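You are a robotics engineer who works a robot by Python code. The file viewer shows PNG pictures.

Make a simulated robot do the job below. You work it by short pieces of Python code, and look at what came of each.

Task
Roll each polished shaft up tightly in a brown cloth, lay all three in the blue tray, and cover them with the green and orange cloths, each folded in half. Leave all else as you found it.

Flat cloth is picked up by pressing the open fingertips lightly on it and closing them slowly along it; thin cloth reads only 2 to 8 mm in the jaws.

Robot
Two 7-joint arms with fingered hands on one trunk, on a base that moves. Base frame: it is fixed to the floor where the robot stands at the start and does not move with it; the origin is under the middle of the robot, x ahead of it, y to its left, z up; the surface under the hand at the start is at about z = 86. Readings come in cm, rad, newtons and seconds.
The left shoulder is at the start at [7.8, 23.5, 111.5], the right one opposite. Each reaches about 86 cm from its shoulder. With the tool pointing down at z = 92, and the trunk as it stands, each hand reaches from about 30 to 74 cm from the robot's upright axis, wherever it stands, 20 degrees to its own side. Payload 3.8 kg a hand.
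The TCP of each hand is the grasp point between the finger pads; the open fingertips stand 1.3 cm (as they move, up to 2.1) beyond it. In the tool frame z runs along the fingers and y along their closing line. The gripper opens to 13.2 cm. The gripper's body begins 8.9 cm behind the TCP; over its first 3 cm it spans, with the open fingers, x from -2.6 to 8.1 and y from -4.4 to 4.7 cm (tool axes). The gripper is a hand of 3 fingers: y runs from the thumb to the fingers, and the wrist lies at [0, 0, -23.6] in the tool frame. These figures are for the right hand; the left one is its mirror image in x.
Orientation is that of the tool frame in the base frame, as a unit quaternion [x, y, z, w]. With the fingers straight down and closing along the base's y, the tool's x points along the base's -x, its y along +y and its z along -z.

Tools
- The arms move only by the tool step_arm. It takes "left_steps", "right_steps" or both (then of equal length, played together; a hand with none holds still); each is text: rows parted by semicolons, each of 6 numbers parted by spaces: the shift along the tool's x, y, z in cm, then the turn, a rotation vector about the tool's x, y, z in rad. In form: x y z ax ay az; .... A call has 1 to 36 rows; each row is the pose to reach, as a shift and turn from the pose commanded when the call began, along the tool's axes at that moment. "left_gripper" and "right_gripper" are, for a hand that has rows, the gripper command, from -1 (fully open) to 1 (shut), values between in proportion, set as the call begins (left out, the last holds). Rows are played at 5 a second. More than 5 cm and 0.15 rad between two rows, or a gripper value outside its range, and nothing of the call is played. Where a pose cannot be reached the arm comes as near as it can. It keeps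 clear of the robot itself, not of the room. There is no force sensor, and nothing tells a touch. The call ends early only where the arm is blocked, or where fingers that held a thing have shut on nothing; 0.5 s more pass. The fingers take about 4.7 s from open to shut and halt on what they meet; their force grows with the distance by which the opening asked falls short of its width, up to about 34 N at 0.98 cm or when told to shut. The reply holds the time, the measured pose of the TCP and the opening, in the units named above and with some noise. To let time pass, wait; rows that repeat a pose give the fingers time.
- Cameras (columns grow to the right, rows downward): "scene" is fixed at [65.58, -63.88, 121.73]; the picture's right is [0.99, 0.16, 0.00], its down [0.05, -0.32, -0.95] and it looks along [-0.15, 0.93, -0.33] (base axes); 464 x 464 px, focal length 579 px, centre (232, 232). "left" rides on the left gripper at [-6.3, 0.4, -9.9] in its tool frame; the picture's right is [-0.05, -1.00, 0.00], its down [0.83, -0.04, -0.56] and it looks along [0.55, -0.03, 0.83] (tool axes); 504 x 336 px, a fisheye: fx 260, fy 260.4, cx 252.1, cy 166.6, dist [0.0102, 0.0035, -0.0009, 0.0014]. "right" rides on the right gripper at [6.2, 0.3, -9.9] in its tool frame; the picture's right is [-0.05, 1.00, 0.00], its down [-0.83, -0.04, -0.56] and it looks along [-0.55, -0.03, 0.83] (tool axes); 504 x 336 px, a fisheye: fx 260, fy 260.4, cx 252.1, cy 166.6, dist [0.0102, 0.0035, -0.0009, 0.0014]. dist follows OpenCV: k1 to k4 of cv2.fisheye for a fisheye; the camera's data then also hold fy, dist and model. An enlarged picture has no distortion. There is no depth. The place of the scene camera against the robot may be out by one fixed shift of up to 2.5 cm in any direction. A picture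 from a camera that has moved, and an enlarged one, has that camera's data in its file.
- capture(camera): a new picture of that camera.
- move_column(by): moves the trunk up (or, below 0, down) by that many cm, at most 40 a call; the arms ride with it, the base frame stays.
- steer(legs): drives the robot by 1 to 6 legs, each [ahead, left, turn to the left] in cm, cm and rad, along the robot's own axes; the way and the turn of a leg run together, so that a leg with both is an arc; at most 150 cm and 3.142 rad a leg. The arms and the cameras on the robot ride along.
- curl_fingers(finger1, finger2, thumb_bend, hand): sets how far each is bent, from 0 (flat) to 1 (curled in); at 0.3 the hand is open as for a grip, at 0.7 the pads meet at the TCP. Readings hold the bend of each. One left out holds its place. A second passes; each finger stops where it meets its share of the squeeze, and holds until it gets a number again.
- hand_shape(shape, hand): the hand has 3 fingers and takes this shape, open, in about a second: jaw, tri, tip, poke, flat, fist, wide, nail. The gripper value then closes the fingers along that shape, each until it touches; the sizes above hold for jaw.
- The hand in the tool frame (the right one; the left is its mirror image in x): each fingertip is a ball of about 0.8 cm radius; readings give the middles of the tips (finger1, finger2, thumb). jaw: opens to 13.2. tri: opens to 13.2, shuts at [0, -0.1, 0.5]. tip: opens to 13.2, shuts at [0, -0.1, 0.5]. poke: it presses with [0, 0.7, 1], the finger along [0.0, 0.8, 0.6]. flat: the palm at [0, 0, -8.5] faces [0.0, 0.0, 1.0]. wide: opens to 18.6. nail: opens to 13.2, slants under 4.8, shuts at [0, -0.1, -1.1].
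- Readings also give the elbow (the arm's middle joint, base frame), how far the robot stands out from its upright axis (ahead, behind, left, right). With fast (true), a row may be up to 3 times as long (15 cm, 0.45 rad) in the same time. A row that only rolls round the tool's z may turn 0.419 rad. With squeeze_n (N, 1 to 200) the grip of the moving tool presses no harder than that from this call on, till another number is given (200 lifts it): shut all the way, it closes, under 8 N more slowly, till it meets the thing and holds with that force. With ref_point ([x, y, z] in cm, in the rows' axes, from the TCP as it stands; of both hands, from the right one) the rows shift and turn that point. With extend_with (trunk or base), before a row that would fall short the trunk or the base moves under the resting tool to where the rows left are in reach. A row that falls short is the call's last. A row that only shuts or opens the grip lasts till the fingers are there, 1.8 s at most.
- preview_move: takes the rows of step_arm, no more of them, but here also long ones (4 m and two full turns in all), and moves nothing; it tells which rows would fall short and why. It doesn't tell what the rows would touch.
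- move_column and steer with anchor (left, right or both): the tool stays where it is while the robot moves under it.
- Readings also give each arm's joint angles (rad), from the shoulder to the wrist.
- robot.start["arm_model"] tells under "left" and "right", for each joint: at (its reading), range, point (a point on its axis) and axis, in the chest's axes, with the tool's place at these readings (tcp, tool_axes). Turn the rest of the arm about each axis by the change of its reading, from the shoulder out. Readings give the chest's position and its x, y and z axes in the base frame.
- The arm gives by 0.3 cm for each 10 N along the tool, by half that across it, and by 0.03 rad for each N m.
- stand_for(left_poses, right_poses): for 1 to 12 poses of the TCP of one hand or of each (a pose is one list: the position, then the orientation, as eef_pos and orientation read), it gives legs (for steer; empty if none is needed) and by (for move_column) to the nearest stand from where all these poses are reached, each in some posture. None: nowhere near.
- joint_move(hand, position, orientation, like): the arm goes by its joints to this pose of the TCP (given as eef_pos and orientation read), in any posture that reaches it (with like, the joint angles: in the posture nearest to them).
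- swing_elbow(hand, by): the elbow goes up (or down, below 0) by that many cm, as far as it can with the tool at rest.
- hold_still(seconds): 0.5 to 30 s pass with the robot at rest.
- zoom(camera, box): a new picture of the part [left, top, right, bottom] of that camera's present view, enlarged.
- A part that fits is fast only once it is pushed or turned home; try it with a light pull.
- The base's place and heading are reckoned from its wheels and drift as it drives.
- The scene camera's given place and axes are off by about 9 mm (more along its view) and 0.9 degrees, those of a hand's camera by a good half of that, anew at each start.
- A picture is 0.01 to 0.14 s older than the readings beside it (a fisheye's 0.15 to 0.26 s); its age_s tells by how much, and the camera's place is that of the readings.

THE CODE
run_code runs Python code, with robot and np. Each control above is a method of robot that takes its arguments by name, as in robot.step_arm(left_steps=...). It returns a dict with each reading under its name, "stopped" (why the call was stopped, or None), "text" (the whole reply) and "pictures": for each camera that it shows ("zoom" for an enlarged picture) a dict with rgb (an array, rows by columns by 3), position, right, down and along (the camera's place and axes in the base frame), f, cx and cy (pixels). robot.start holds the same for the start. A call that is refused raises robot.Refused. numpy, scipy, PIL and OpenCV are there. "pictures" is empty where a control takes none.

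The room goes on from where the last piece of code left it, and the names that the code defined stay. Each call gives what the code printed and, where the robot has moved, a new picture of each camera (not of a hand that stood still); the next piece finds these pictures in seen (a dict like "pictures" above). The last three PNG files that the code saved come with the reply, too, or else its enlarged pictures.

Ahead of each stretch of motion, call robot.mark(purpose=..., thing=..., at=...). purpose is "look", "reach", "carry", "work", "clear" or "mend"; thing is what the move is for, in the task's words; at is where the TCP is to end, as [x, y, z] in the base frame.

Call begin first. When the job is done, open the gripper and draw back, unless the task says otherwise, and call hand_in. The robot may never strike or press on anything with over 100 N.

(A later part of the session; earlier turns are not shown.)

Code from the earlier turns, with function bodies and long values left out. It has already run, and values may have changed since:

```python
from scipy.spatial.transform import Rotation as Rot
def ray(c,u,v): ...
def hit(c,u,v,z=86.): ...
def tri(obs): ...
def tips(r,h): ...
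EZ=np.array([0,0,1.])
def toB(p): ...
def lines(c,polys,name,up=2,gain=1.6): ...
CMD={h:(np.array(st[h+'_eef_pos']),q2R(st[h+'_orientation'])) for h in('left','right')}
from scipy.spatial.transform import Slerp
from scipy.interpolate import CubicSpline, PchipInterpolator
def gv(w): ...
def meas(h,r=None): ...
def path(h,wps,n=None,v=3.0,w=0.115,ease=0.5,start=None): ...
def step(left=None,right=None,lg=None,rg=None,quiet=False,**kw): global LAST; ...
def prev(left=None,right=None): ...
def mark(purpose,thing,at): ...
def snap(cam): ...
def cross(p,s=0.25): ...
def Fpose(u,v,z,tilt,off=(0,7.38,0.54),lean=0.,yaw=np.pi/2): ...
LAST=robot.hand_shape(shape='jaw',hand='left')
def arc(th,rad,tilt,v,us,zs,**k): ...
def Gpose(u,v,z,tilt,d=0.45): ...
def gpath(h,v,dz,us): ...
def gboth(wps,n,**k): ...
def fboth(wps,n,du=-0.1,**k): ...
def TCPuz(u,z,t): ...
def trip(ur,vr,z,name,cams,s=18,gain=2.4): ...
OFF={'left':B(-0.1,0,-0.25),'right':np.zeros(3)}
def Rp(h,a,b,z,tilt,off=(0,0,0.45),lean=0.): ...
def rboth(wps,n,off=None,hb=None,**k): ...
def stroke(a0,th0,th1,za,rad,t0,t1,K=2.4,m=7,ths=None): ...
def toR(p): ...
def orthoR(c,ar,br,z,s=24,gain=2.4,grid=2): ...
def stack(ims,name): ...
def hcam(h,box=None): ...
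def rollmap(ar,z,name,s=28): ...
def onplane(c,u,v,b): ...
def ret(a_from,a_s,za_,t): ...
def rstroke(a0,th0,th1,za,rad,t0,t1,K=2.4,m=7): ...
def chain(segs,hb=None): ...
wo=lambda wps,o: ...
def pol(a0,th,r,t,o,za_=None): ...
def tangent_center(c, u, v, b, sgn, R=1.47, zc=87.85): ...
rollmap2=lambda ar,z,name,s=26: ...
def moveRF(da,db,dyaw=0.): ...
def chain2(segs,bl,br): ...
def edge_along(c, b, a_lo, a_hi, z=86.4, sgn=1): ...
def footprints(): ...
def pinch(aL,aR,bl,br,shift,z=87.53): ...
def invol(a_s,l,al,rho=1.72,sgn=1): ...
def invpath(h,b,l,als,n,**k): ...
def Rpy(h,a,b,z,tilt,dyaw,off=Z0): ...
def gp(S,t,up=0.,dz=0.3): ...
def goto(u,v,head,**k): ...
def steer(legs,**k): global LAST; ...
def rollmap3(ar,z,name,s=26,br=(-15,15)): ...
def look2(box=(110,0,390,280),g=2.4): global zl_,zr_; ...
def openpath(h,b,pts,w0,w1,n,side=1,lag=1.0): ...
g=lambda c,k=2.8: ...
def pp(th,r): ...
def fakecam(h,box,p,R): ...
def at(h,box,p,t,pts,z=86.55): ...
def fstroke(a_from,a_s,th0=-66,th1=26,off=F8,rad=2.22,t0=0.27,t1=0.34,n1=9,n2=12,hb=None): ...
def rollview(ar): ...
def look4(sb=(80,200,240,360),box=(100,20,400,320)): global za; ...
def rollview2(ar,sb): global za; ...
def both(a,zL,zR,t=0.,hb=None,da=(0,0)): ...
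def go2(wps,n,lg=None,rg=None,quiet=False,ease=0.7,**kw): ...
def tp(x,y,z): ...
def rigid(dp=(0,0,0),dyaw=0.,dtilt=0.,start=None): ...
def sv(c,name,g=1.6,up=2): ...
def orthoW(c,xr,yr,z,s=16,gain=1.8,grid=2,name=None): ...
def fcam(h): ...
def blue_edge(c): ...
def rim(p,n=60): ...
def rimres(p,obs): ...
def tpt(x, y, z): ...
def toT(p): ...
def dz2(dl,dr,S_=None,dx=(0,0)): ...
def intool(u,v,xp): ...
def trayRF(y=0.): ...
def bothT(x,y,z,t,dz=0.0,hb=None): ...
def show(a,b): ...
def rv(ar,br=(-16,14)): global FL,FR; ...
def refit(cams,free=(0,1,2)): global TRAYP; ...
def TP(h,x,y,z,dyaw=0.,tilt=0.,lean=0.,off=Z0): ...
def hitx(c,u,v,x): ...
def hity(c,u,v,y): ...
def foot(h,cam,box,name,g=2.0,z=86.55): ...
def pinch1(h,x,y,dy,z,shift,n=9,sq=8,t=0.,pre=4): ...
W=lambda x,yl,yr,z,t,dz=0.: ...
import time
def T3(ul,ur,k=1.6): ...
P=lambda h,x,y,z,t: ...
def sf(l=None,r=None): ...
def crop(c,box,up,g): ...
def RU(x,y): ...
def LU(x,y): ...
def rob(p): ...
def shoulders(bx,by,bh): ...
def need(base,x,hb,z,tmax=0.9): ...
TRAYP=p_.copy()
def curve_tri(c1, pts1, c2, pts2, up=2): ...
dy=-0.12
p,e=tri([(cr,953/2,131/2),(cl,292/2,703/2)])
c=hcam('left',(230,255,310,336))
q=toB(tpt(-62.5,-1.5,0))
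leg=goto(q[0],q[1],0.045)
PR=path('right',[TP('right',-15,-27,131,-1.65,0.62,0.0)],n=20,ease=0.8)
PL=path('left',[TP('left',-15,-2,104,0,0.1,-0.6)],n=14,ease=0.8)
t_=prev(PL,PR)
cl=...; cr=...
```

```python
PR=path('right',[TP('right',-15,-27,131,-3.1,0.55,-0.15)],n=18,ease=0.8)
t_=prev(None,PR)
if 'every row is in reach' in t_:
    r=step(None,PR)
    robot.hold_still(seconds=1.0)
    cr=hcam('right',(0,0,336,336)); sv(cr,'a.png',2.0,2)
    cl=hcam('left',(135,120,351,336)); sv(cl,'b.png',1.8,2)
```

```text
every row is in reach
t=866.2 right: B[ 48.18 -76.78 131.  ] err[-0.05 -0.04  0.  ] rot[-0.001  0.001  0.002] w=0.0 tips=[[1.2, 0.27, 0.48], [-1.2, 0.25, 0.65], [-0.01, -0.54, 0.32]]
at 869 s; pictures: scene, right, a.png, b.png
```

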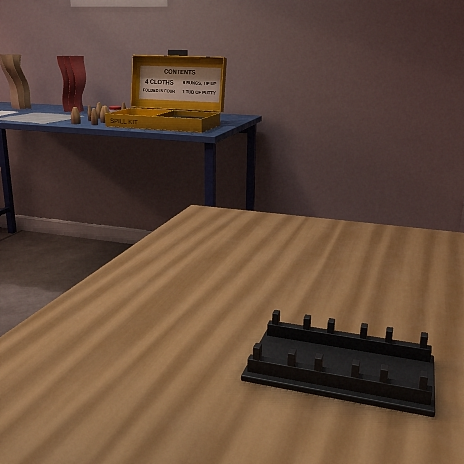

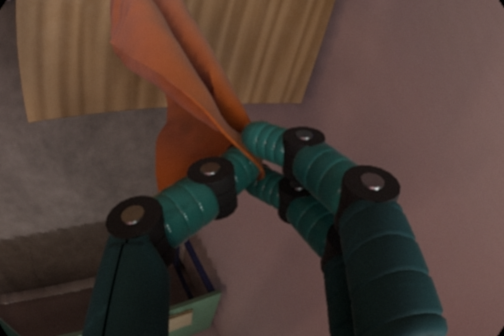

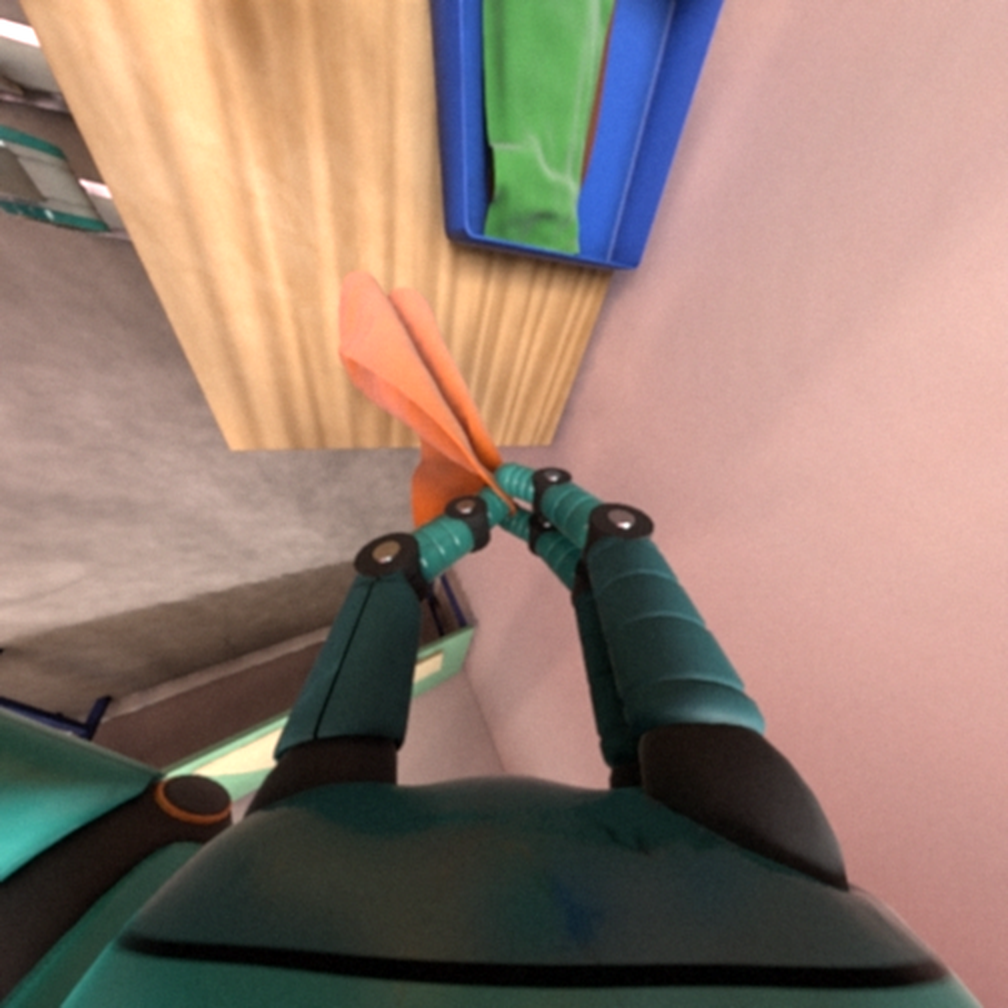

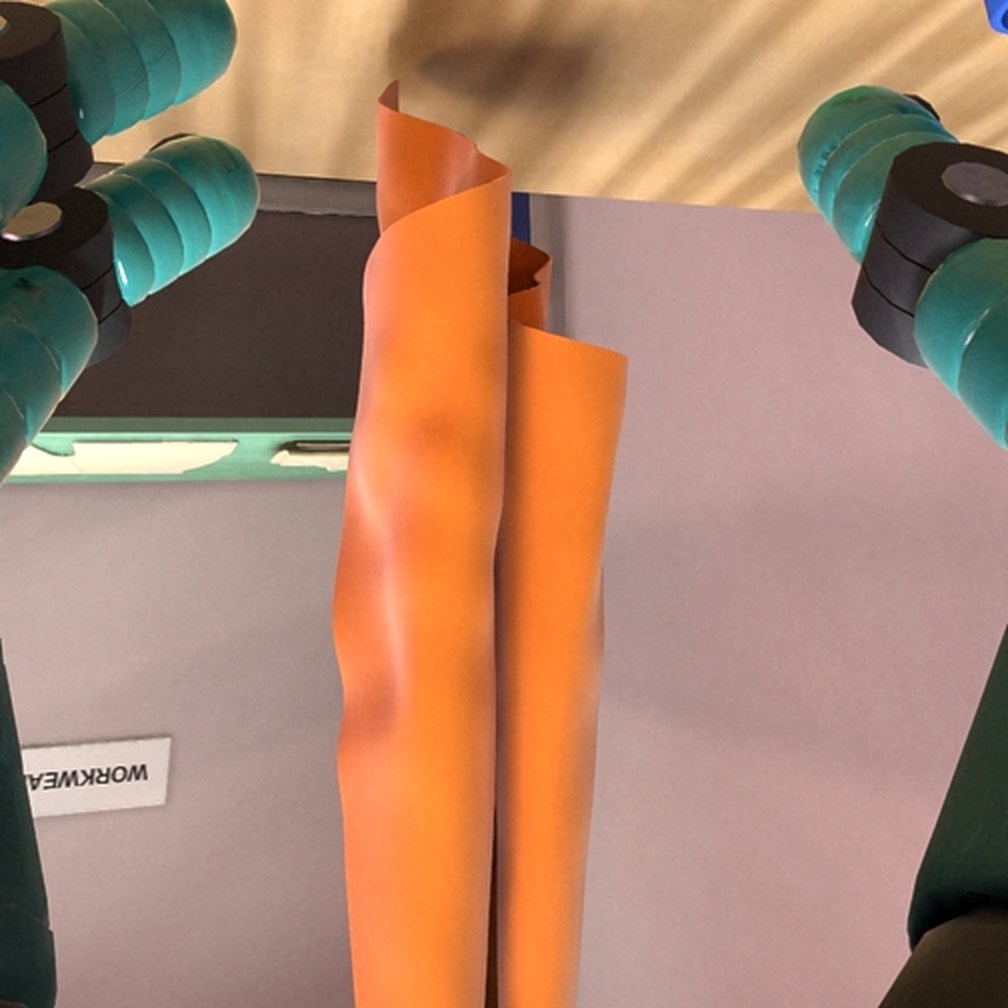

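```python
def AZ(h,p,az,th,xup,roll=0.):
    """tool z at azimuth az (tray frame), th from straight down; tool x in that vertical plane, upward (xup=1) or downward (-1)"""
    Ry=Rot.from_rotvec(TRAYP[2]*EZ).as_matrix()
    z=np.array([np.sin(th)*np.cos(az),np.sin(th)*np.sin(az),-np.cos(th)]); x=xup*np.array([np.cos(th)*np.cos(az),np.cos(th)*np.sin(az),np.sin(th)])
    R=Ry@np.stack([x,np.cross(z,x),z],1)@Rot.from_rotvec(roll*EZ).as_matrix()
    return tpt(*p)+OFF[h],R
az=-0.8
mark('reach','orange cloth, its free corner',tpt(-12,-25,101))
PR=path('right',[AZ('right',(-9,-28,131),az,0.66,-1)],n=12,ease=0.8)
PL=path('left',[AZ('left',(-21,-14,104),az,1.15,1)],n=14,ease=0.8)
t_=prev(PL+[AZ('left',(-11,-25,101),az,1.15,1)],PR)
if 'every row is in reach' in t_:
    r=step(PL,PR)
    robot.hold_still(seconds=1.0)
    cr=hcam('right',(130,0,370,240)); sv(cr,'a.png',2.0,2)
    cl=hcam('left',(84,0,420,336)); sv(cl,'b.png',1.8,2)
```

```text
every row is in reach
t=872.6 left: B[ 39.42 -65.38 103.77] err[-0.11 -0.09  0.02] rot[-0.003  0.    -0.001] w=6.98 tips=[[-1.2, 4.27, 0.48], [1.16, 4.31, 0.47], [-0.03, -4.4, 0.47]]
t=872.6 right: B[ 54.19 -76.51 131.07] err[-0.11 -0.05  0.07] rot[-0.002 -0.005 -0.001] w=0.0 tips=[[1.26, 0.16, 0.57], [-1.22, 0.29, 0.6], [-0.01, -0.54, 0.32]]
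at 874 s; pictures: scene, right, left, a.png, b.png
```

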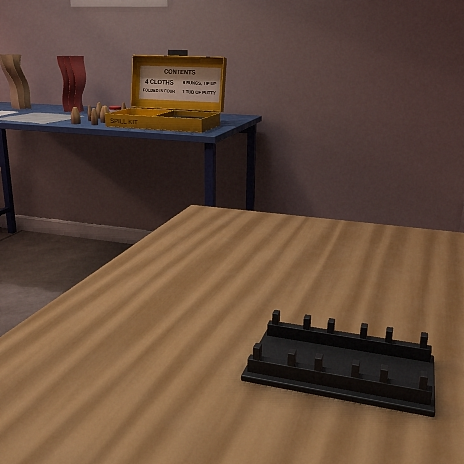

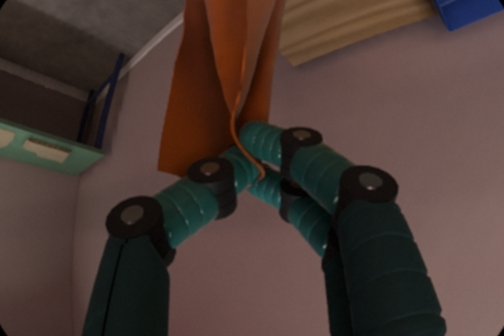

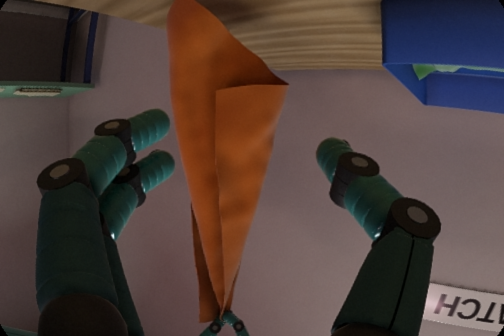

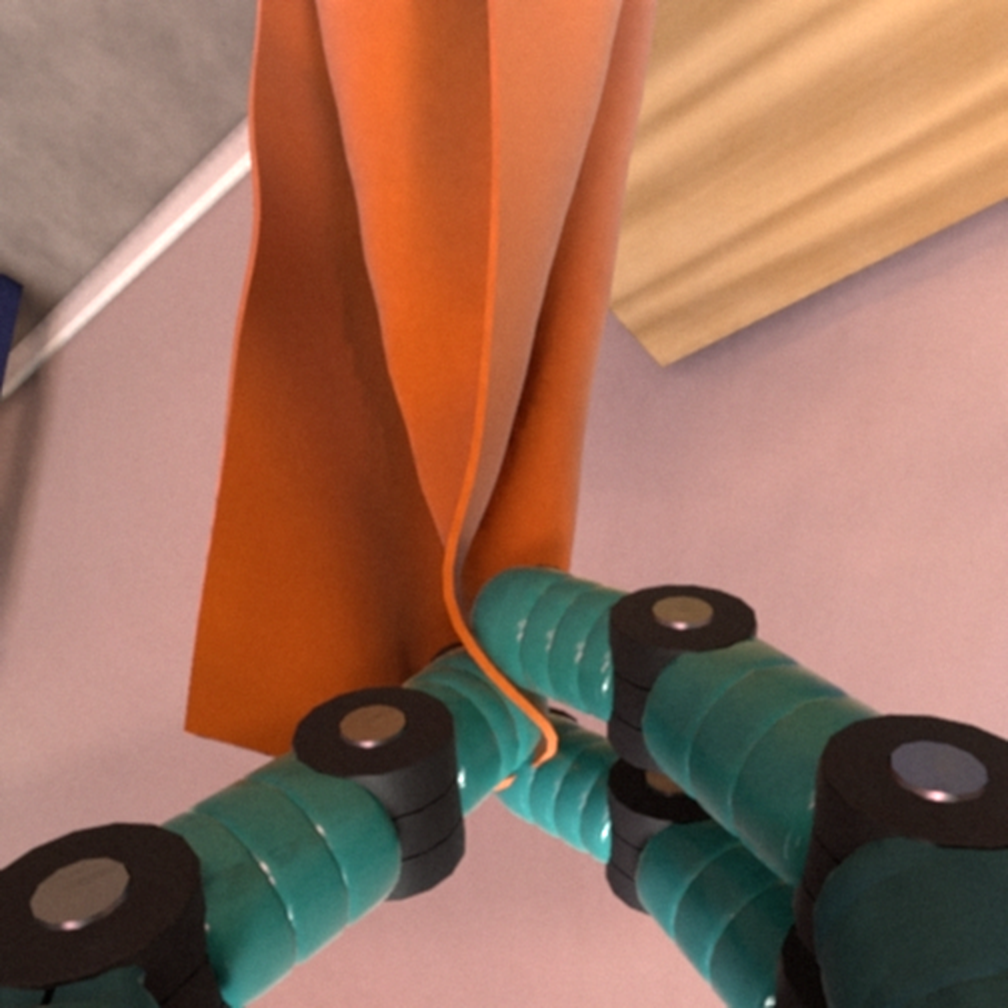

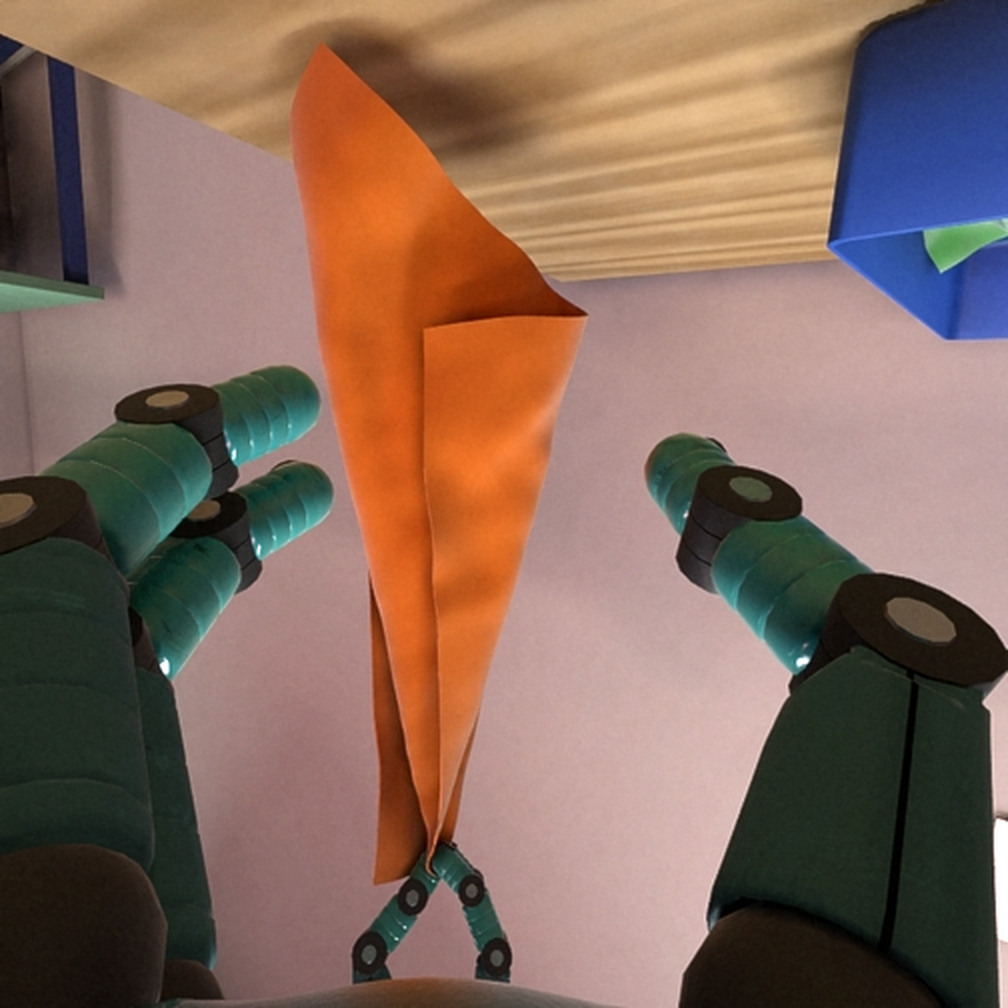

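```python
V_a=hcam('left',(150,30,330,210)); sv(V_a,'c.png',1.8,1.5)
o=toT(cl['position']); print(o)
for n,(u,v) in dict(Oa=(425,329),fold=(587,317),low=(324,43),pinch=(440,850)).items():
    d=toT(np.array(cl['position'])+ray(cl,u/2,v/2))-o
    print(n,[ (np.round(o+d*s,1).tolist(),round(float(np.linalg.norm(o+d*s-toT(meas('right')[0]))),1)) for s in (18,22,26,30)])
PL=path('left',[AZ('left',(-22,-21.5,103),-0.45,1.15,1)],n=8,ease=0.9)
t_=prev(PL+[AZ('left',(-12,-27,101),-0.3,1.15,1)])
if 'every row is in reach' in t_:
    r=step(PL,lg=gv(5.5))
    V_b=hcam('left',(150,30,330,210)); sv(V_b,'b.png',1.8,1.5)
    cl=hcam('left',(84,0,420,336)); sv(cl,'a.png',1.8,2)
```

```text
[-29.38858352  -5.58787639 102.31971756]
Oa [([-18.5, -19.8, 100.5], 33.0), ([-16.1, -23.0, 100.1], 32.2), ([-13.7, -26.2, 99.7], 31.8), ([-11.3, -29.3, 99.3], 31.9)]
fold [([-15.1, -16.3, 99.9], 33.9), ([-12.0, -18.7, 99.3], 33.2), ([-8.8, -21.1, 98.8], 33.0), ([-5.6, -23.4, 98.2], 33.3)]
low [([-21.9, -19.8, 94.2], 39.9), ([-20.2, -22.9, 92.4], 40.6), ([-18.5, -26.1, 90.6], 41.6), ([-16.9, -29.2, 88.8], 43.0)]
pinch [([-20.8, -15.6, 114.5], 23.7), ([-18.8, -17.8, 117.2], 19.7), ([-16.9, -20.1, 120.0], 15.7), ([-15.0, -22.3, 122.7], 11.8)]
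left hand would fall short: row 9 (row 9: joint 5, 7 at its end (1 is at the shoulder); short by 7.7 cm and 0.105 rad; another posture of the arm reaches the last pose; with extend_with the robot looks for a place from which the rows are in reach)
at 874 s; pictures: scene, c.png
```

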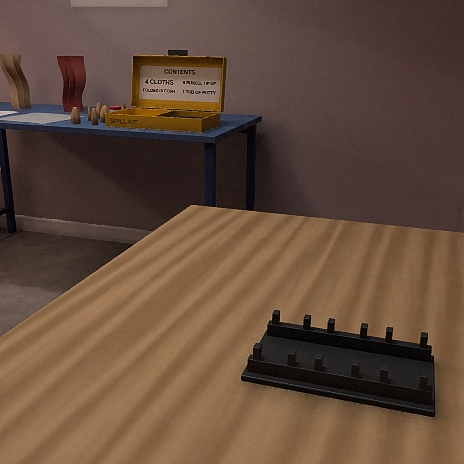

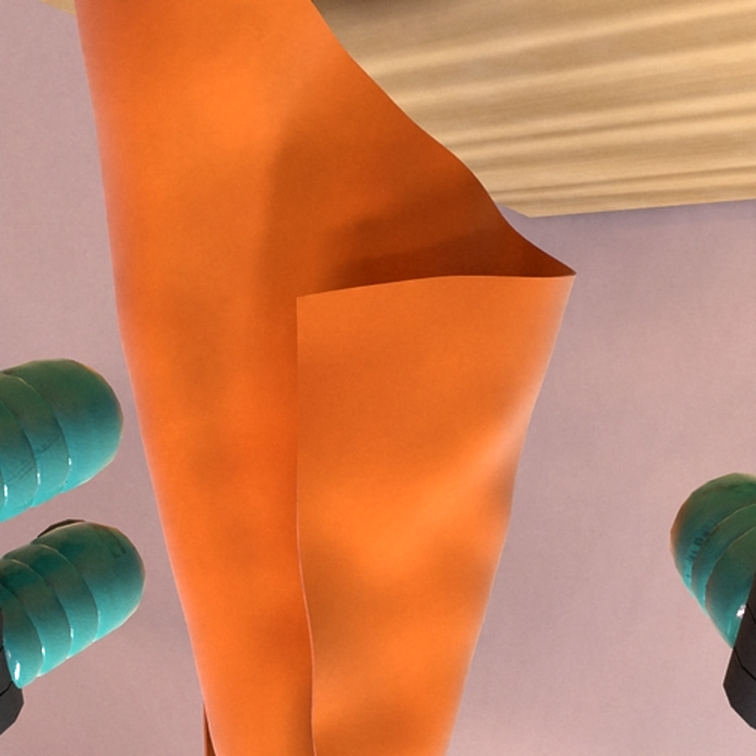

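```python
PR=path('right',[AZ('right',(-9,-28,131.3),-1.45,0.68,-1)],n=10,ease=1)
t_=prev([AZ('left',(-15,-19,101.5),-0.8,1.15,1),AZ('left',(-10,-24,101),-0.8,1.15,1)],None)
t_=prev(None,PR)
if 'every row is in reach' in t_:
    r=step(None,PR)
    robot.hold_still(seconds=1.0)
    V_b=hcam('left',(150,30,330,210)); sv(V_b,'b.png',1.8,1.5)
    cl=hcam('left',(84,0,420,336)); sv(cl,'a.png',1.8,2)
```

```text
every row is in reach
every row is in reach
t=876.6 right: B[ 54.38 -76.48 131.29] err[ 0.08 -0.02 -0.01] rot[ 0.002 -0.     0.004] w=0.0 tips=[[1.18, 0.28, 0.48], [-1.22, 0.16, 0.61], [-0.01, -0.54, 0.32]]
at 878 s; pictures: scene, right, b.png, a.png
```

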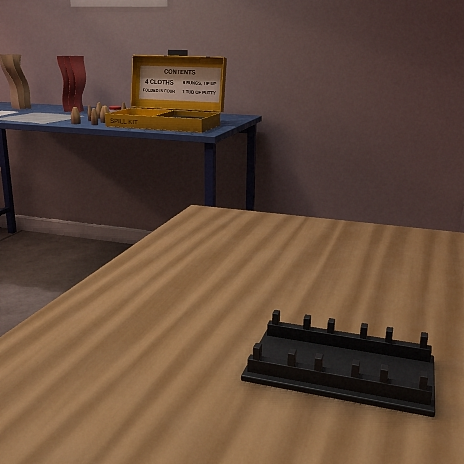

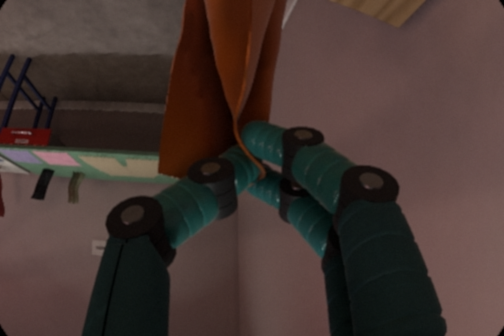

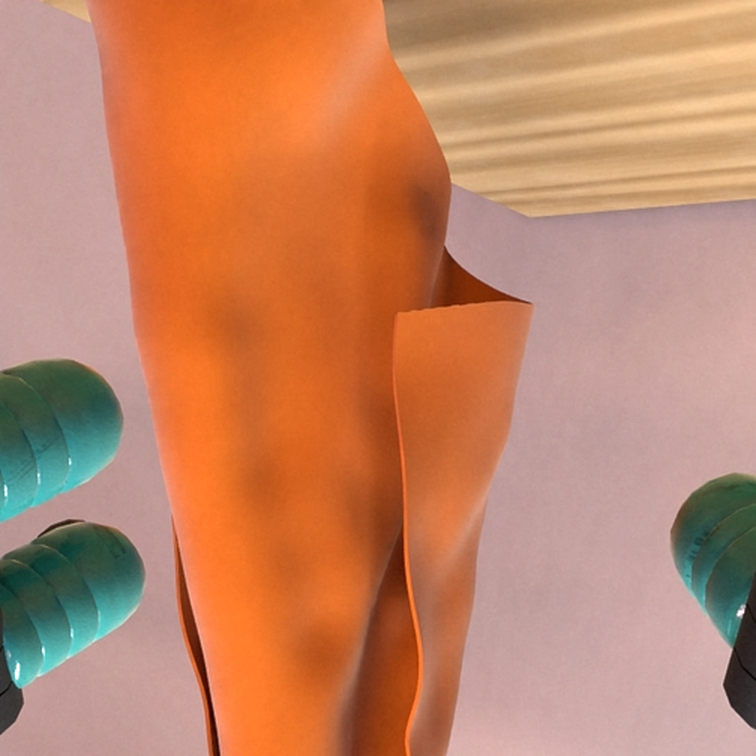

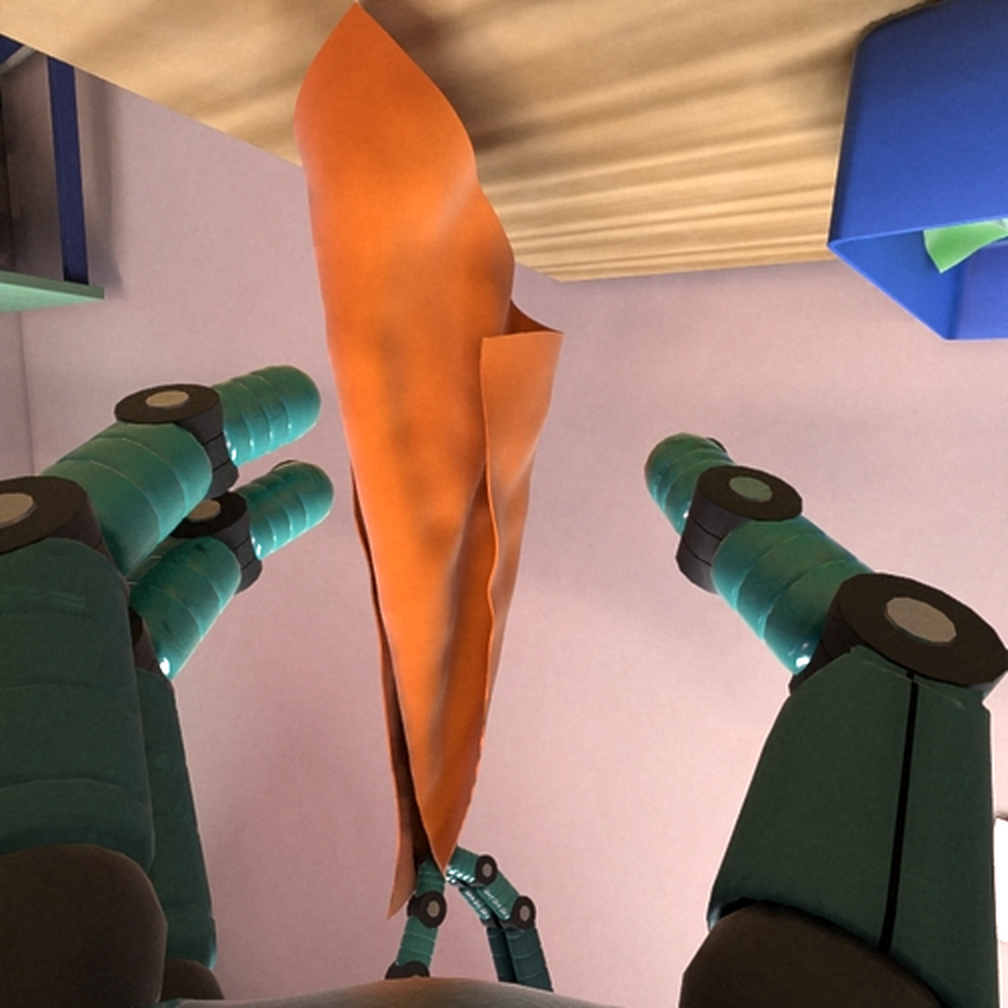

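```python
def rotcam(c,ang,ctr,dz):
    M=Rot.from_rotvec(ang*EZ).as_matrix(); d=dict(c)
    d['position']=ctr+M@(np.array(c['position'])-ctr)+dz*EZ
    for k in('right','down','along'): d[k]=M@np.array(c[k])
    return d
Va2=rotcam(V_a,-0.65,tpt(-9,-28,131),0.3)
for n,a,b in [('Oa',(297,297),(398,313)),('fold',(576,273),(533,304))]:
    p,e=tri([(Va2,a[0]/1.5,a[1]/1.5),(V_b,b[0]/1.5,b[1]/1.5)]); print(n,toT(p).round(2),np.round(e,2),np.linalg.norm(p-meas('right')[0]).round(1))
print('low',toT(hit(cl,356/2,3/2,88.5)).round(1),toT(hit(cl,356/2,3/2,87.5)).round(1))
cc=hcam('left',(150,30,330,210)); sv(cc,'b.png',1.8,1.5)
print(toT(tips(LAST,'left')-OFF['left']).round(1))
```

```text
Oa [-11.71 -24.53  99.87] [0.01 0.01] 31.7
fold [ -3.42 -26.72  98.49] [0.14 0.14] 33.3
low [-17.  -26.5  88.5] [-16.1 -28.   87.5]
[[-24.2 -17.  102.8]
 [-23.6 -17.7 104.9]
 [-17.6 -11.3 103.8]]
at 878 s; pictures: b.png
```

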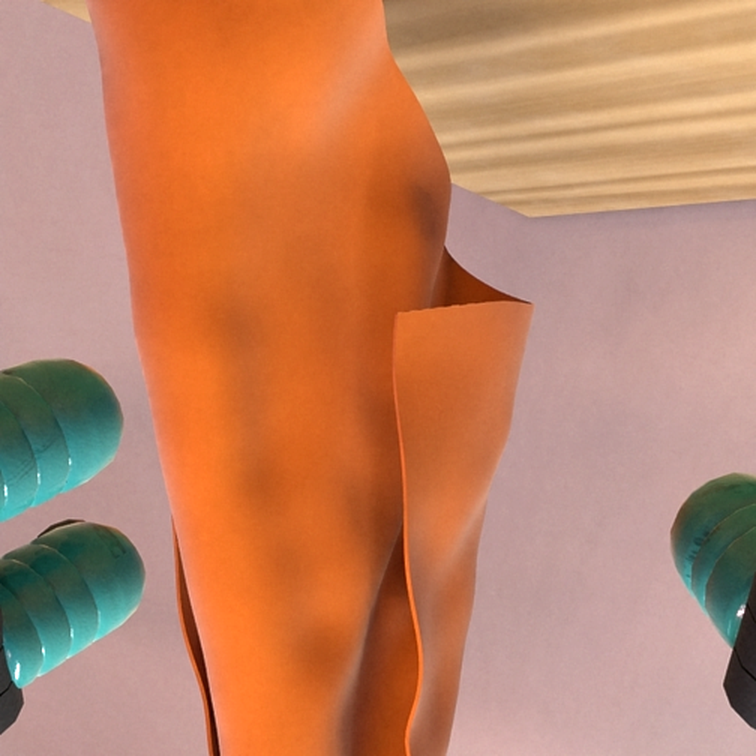

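```python
azl,thl=-0.68,1.2
G=AZ('left',(-9.75,-24.9,102.9),azl,thl,1)
zt=G[1][:,2]
PRE=(G[0]-4.8*zt,G[1])
PL=path('left',[PRE],n=8,ease=0.9)
t_=prev(PL+[G])
mark('reach','orange cloth, its free corner',G[0])
if 'every row is in reach' in t_:
    r=step(PL,lg=gv(3.2))
    V_c=hcam('left',(130,20,370,260)); sv(V_c,'b.png',1.8,2)
```

```text
every row is in reach
t=879.9 left: B[ 48.78 -71.66 104.4 ] err[-0.05 -0.09  0.01] rot[-0.001  0.001  0.001] w=2.99 tips=[[-1.2, 2.44, 0.49], [1.2, 2.37, 0.56], [0.03, -2.41, 0.38]]
at 880 s; pictures: scene, left, b.png
```

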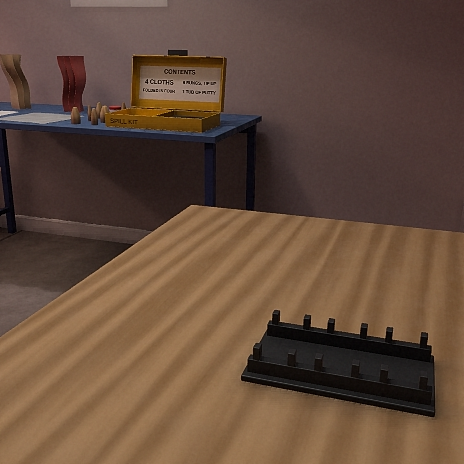

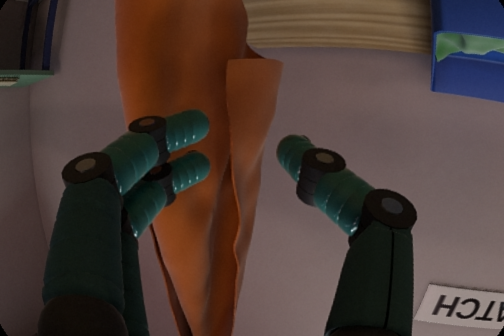

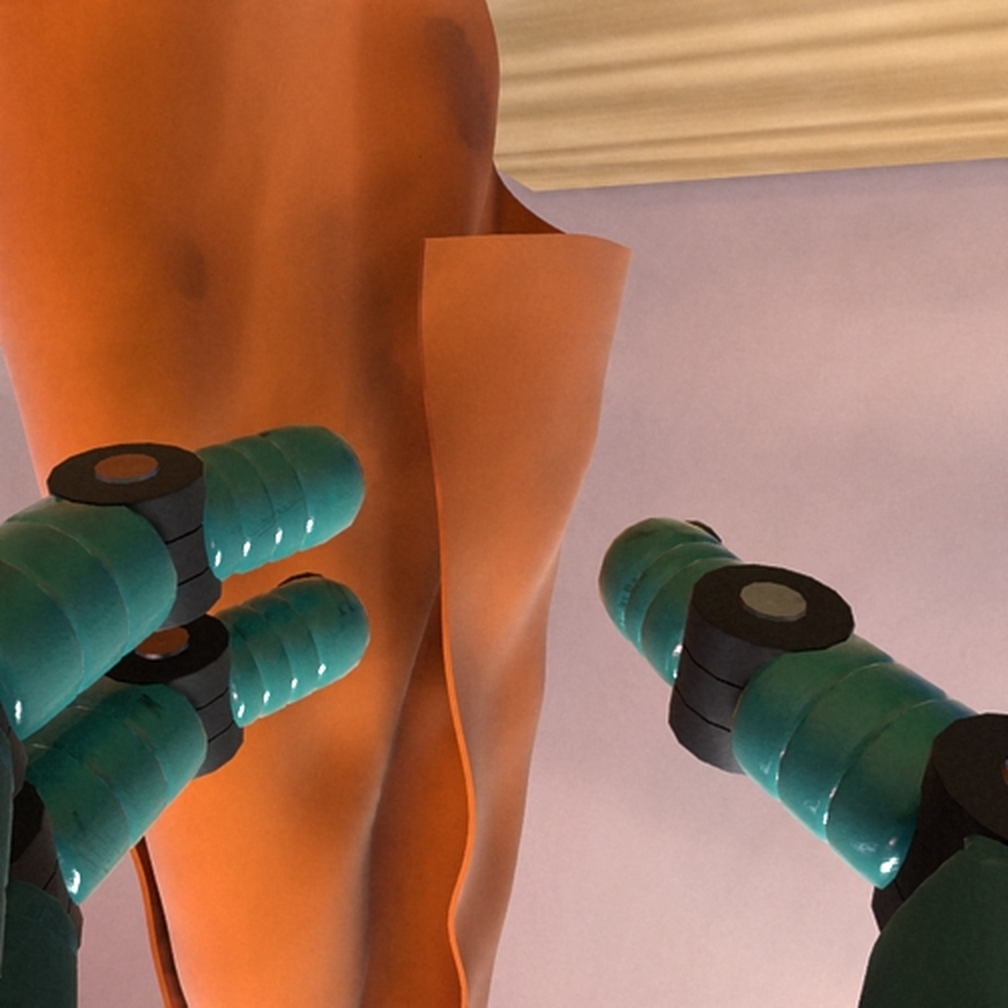

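```python
p,e=tri([(V_b,398/1.5,313/1.5),(V_c,425/2,239/2)]); print('Oa',toT(p).round(2),e)
p2,e=tri([(V_b,533/1.5,304/1.5),(V_c,631/2,249/2)]); print('fold',toT(p2).round(2),e)
Pm,Rm=meas('left'); loc=Rm.T@(p+OFF['left']-Pm); print('Oa in tool',loc.round(2))
# edge direction is about vertical; aim the tips 2 cm inside it, 2.8 cm above the corner
tgt=toT(p)+np.array([np.cos(-0.45),np.sin(-0.45),0])*1.75+np.array([0.2,-0.15,2.9]); print(tgt.round(2))
G=AZ('left',tgt,azl,thl,1)
if np.linalg.norm(tgt-np.array([-9.75,-24.9,102.9]))<2.0:
    r=step(path('left',[G],n=6,ease=1))
    V_d=hcam('left',(130,20,370,260)); sv(V_d,'a.png',1.8,2)
    r=step([G]*8,lg=1,squeeze_n=12)
    V_e=hcam('left',(130,20,370,260)); sv(V_e,'b.png',1.8,2)
```

```text
Oa [-10.06 -26.49  99.54] [np.float64(0.16321436029632852), np.float64(0.16321436029632594)]
fold [ -4.92 -25.54  98.81] [np.float64(0.03286800966971809), np.float64(0.03286800966971193)]
Oa in tool [-2.87  1.32  6.73]
[ -8.28 -27.4  102.44]
at 880 s; pictures: none, as the robot has not moved
```

```python
for n,b,c_ in [('bend1',(421,660),(473,820)),('bend2',(407,742),(450,925))]:
    p,e=tri([(V_b,b[0]/1.5,b[1]/1.5),(V_c,c_[0]/2,c_[1]/2)]); print(n,toT(p).round(2),np.round(e,2))
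p,e=tri([(Va2,297/1.5,297/1.5),(V_c,425/2,239/2)]); print('Oa a-c',toT(p).round(2),np.round(e,2))
print(toT(V_b['position']),toT(V_c['position']))
for k in range(3):
    c_=hcam('left',(130,20,370,260)); im=c_['rgb'].astype(int); time.sleep(0.3)
    print(np.abs(im-V_c['rgb'].astype(int)).mean())
sv(c_,'a.png',1.8,2)
# the right camera's view of the edge
cr=hcam('right',(180,0,320,140)); 
P_=np.array([tpt(-11.7,-24.5,99.9),tpt(-9,-28,131.3)]); P2=np.array([tpt(-10.06,-26.5,99.5),tpt(-9,-28,131.3)])
lines(cr,[np.linspace(*P_,20),np.linspace(*P2,20)],'b.png',2,2.2)
```

```text
bend1 [-10.57 -24.3  109.52] [0.16 0.16]
bend2 [ -9.88 -25.35 112.45] [0.13 0.13]
Oa a-c [-11.71 -25.09  99.81] [0. 0.]
[-29.36908286  -5.59882545 102.31970357] [-22.49745414 -14.80088469 102.38738115]
0.9846217036197195
1.2737740929705215
2.9218211976148485
at 880 s; pictures: a.png, b.png
```

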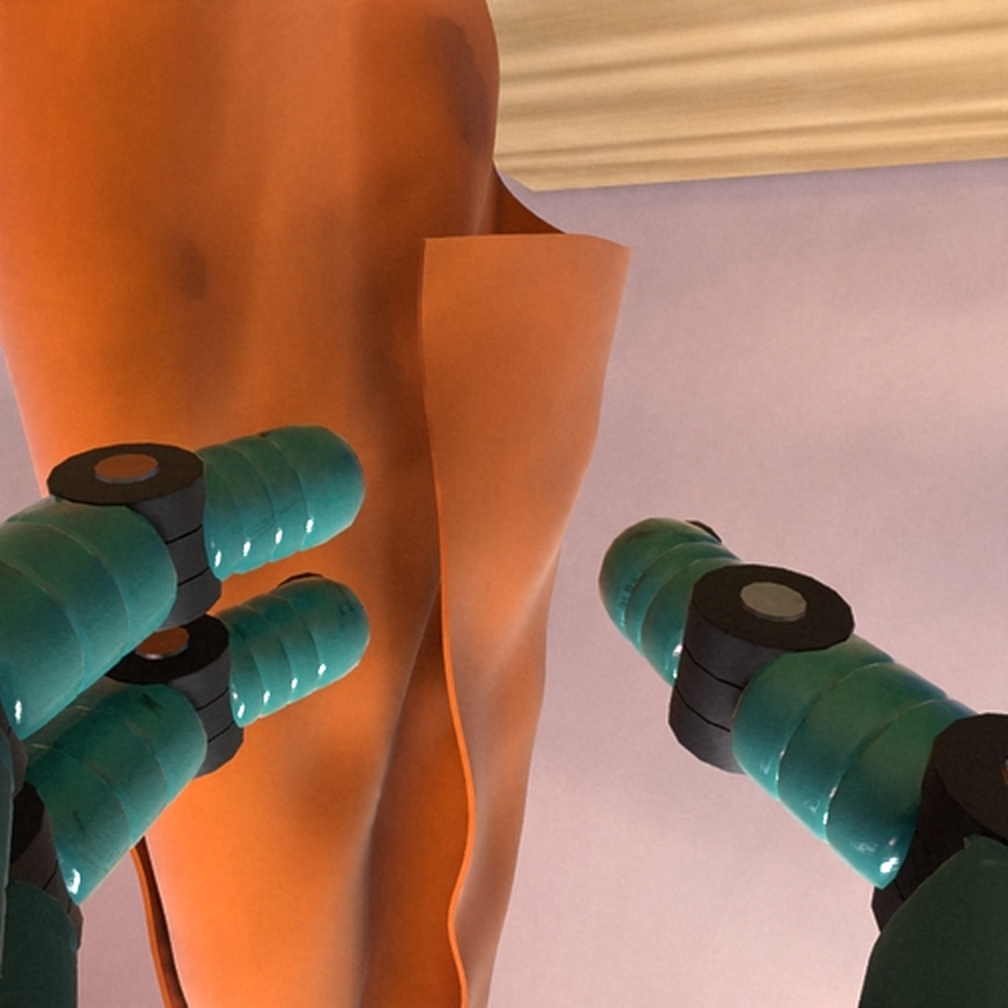

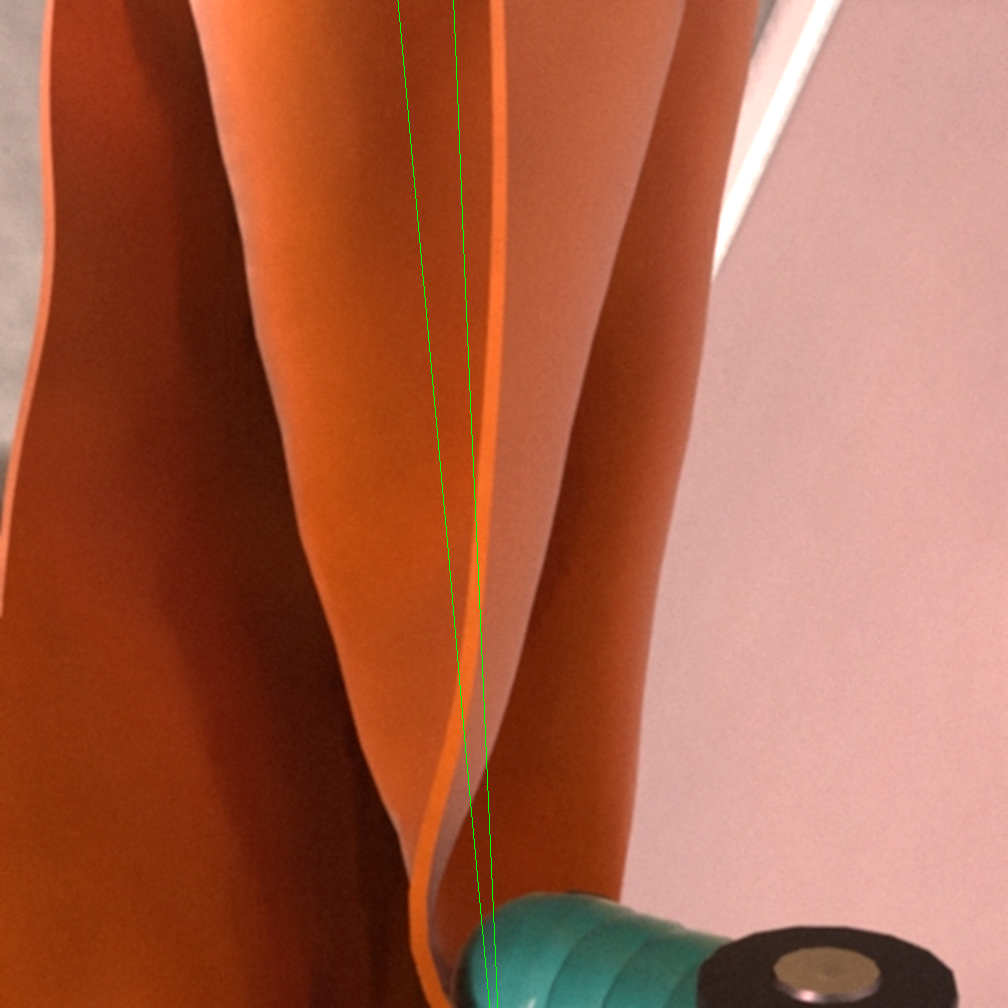

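```python
G=AZ('left',(-9.7,-25.1,102.9),azl,thl,1)
r=step(path('left',[G],n=6,ease=1))
V_d=hcam('left',(130,20,370,260)); sv(V_d,'a.png',1.8,2)
```

```text
t=881.7 left: B[ 52.86 -73.84 102.64] err[-0.05 -0.07 -0.01] rot[-0.002 -0.001 -0.   ] w=3.05 tips=[[-1.2, 2.44, 0.49], [1.2, 2.37, 0.56], [0.06, -2.5, 0.41]]
at 882 s; pictures: scene, left, a.png
```

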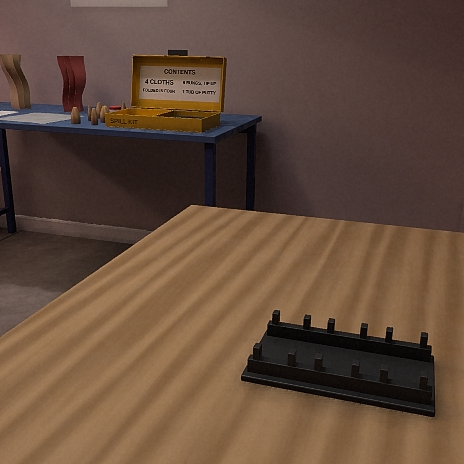

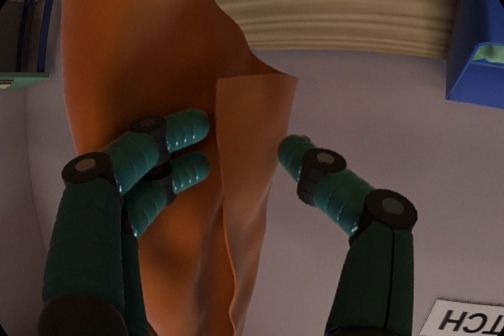

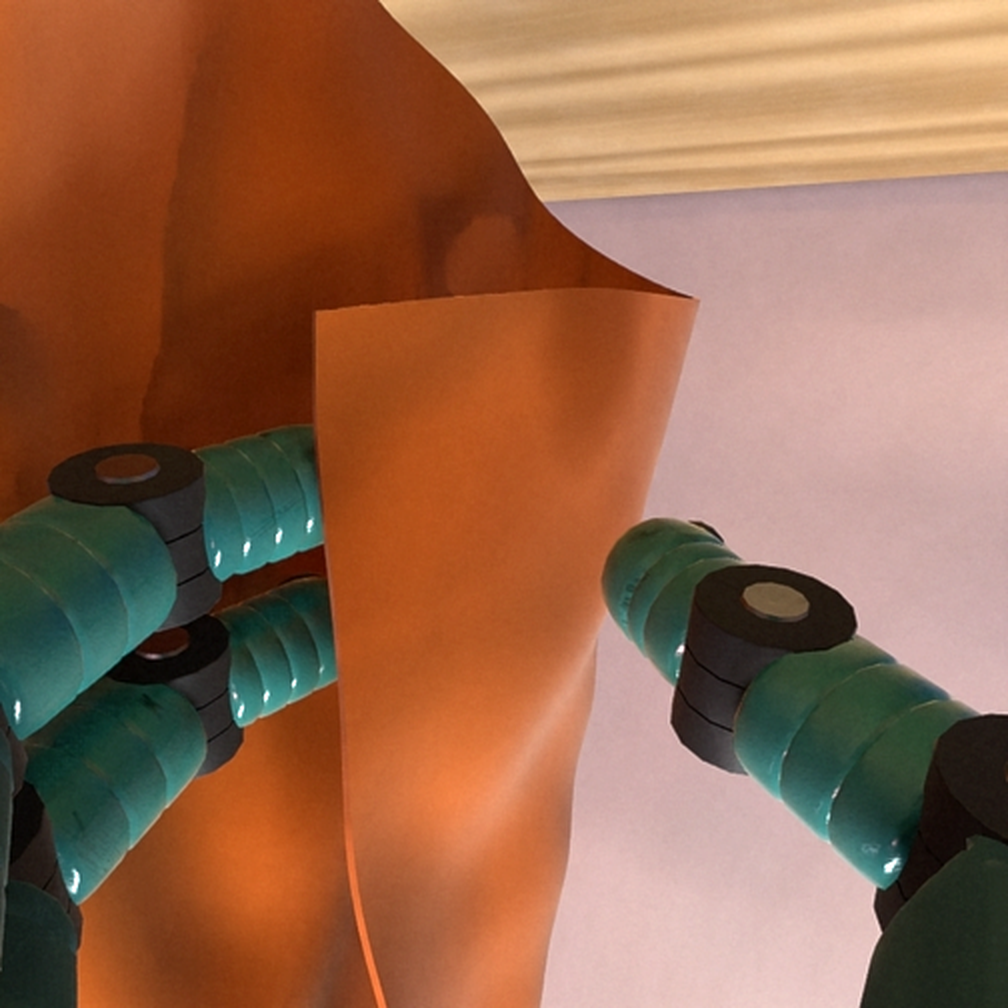

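```python
G2=(G[0]+0.4*G[1][:,2],G[1])
r=step([G2]*8,lg=1,squeeze_n=12)
V_e=hcam('left',(130,20,370,260)); sv(V_e,'a.png',1.8,2)
```

```text
t=885.5 left: B[ 53.2  -73.97 102.56] err[-0.05 -0.04  0.05] rot[-0.003 -0.002  0.002] w=0.0 tips=[[-1.17, 0.59, 0.55], [1.18, 0.49, 0.66], [0.05, -0.52, 0.65]]
at 886 s; pictures: scene, left, a.png
```

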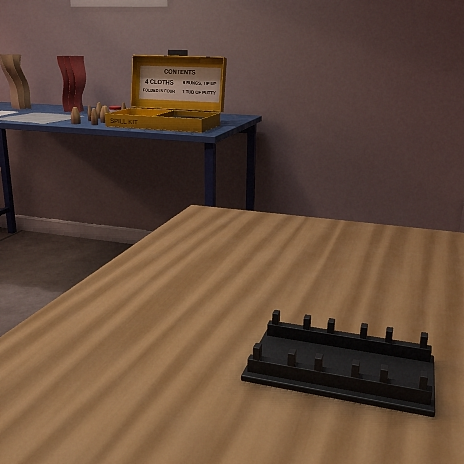

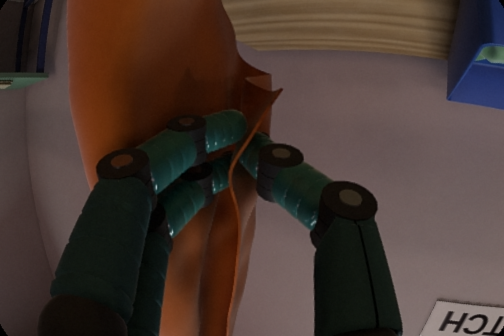

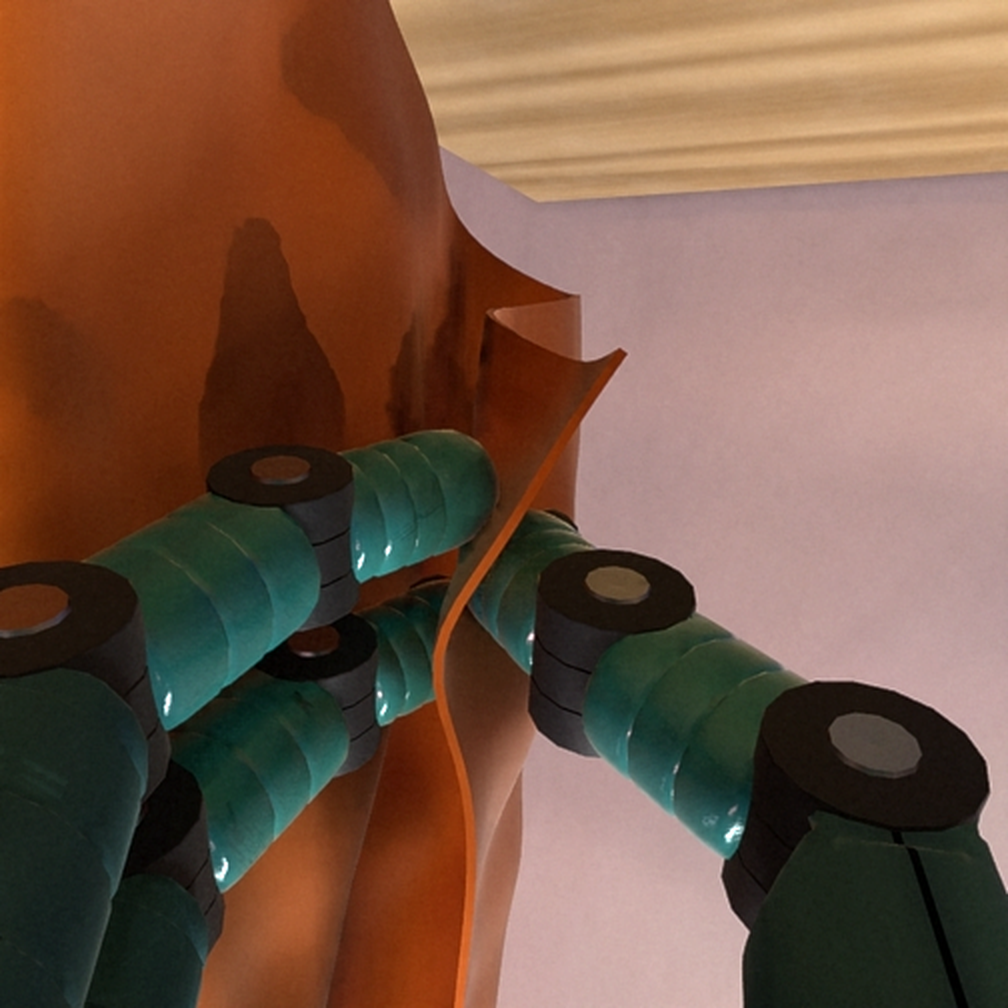

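```python
mark('work','orange cloth, spread it out',tpt(-10,-17,122))
EL_,ER_=TP('left',-10,-3.6,122,0,0.38),TP('right',-10,-31.2,122,-np.pi,0.38)
def mixR(A,B_,f): return Slerp([0,1],Rot.from_matrix([A,B_]))(f).as_matrix()
RL0,RR0=CMD['left'][1],CMD['right'][1]
WP=[((tpt(-11,-15,108)+OFF['left'],mixR(RL0,EL_[1],0.33)),(tpt(-10,-29.5,130.5),mixR(RR0,ER_[1],0.25))),
    ((tpt(-11,-7,116)+OFF['left'],mixR(RL0,EL_[1],0.7)),(tpt(-10.5,-30.5,127),mixR(RR0,ER_[1],0.62))),(EL_,ER_)]
def path2(WP,n,ease=0.7):
    """both hands through paired waypoints, in step with one another"""
    P=[(CMD['left'],CMD['right'])]+list(WP)
    d=[max(max(np.linalg.norm(P[i+1][k][0]-P[i][k][0])/3,Rot.from_matrix(P[i][k][1].T@P[i+1][k][1]).magnitude()/0.115) for k in(0,1)) for i in range(len(P)-1)]
    s=np.concatenate([[0],np.cumsum(np.maximum(d,0.05))]); t=np.arange(1,n+1)/n; t=(1-ease)*t+ease*(3*t*t-2*t**3); out=[]
    for k in(0,1):
        f=PchipInterpolator(s,np.array([p[k][0] for p in P])); sl=Slerp(s,Rot.from_matrix([p[k][1] for p in P]))
        out.append([(f(x),sl(min(x,s[-1])).as_matrix()) for x in t*s[-1]])
    return out
PL,PR=path2(WP,24)
print([round(float(np.linalg.norm(a[0]-b[0])),1) for a,b in zip(PL,PR)])
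t_=prev(PL,PR)
if 'every row is in reach' in t_:
    r=step(PL,PR)
    robot.hold_still(seconds=0.5)
    cl=hcam('left',(84,0,420,336)); sv(cl,'a.png',1.8,2); cr=hcam('right',(84,0,420,336)); sv(cr,'b.png',2.0,2)
```

```text
[28.8, 28.6, 28.3, 28.1, 27.8, 27.6, 27.4, 27.2, 27.0, 26.8, 26.5, 26.3, 26.1, 26.1, 26.0, 26.1, 26.2, 26.4, 26.6, 26.9, 27.1, 27.3, 27.5, 27.6]
right hand would fall short: row 2, 3, 4, 5, 6 (row 2: joint 1, 6 at its end (1 is at the shoulder); short by 0.3 cm and 0.017 rad; another posture of the arm reaches the last pose; with extend_with the robot looks for a place from which the rows are in reach)
at 887 s; pictures: scene
```

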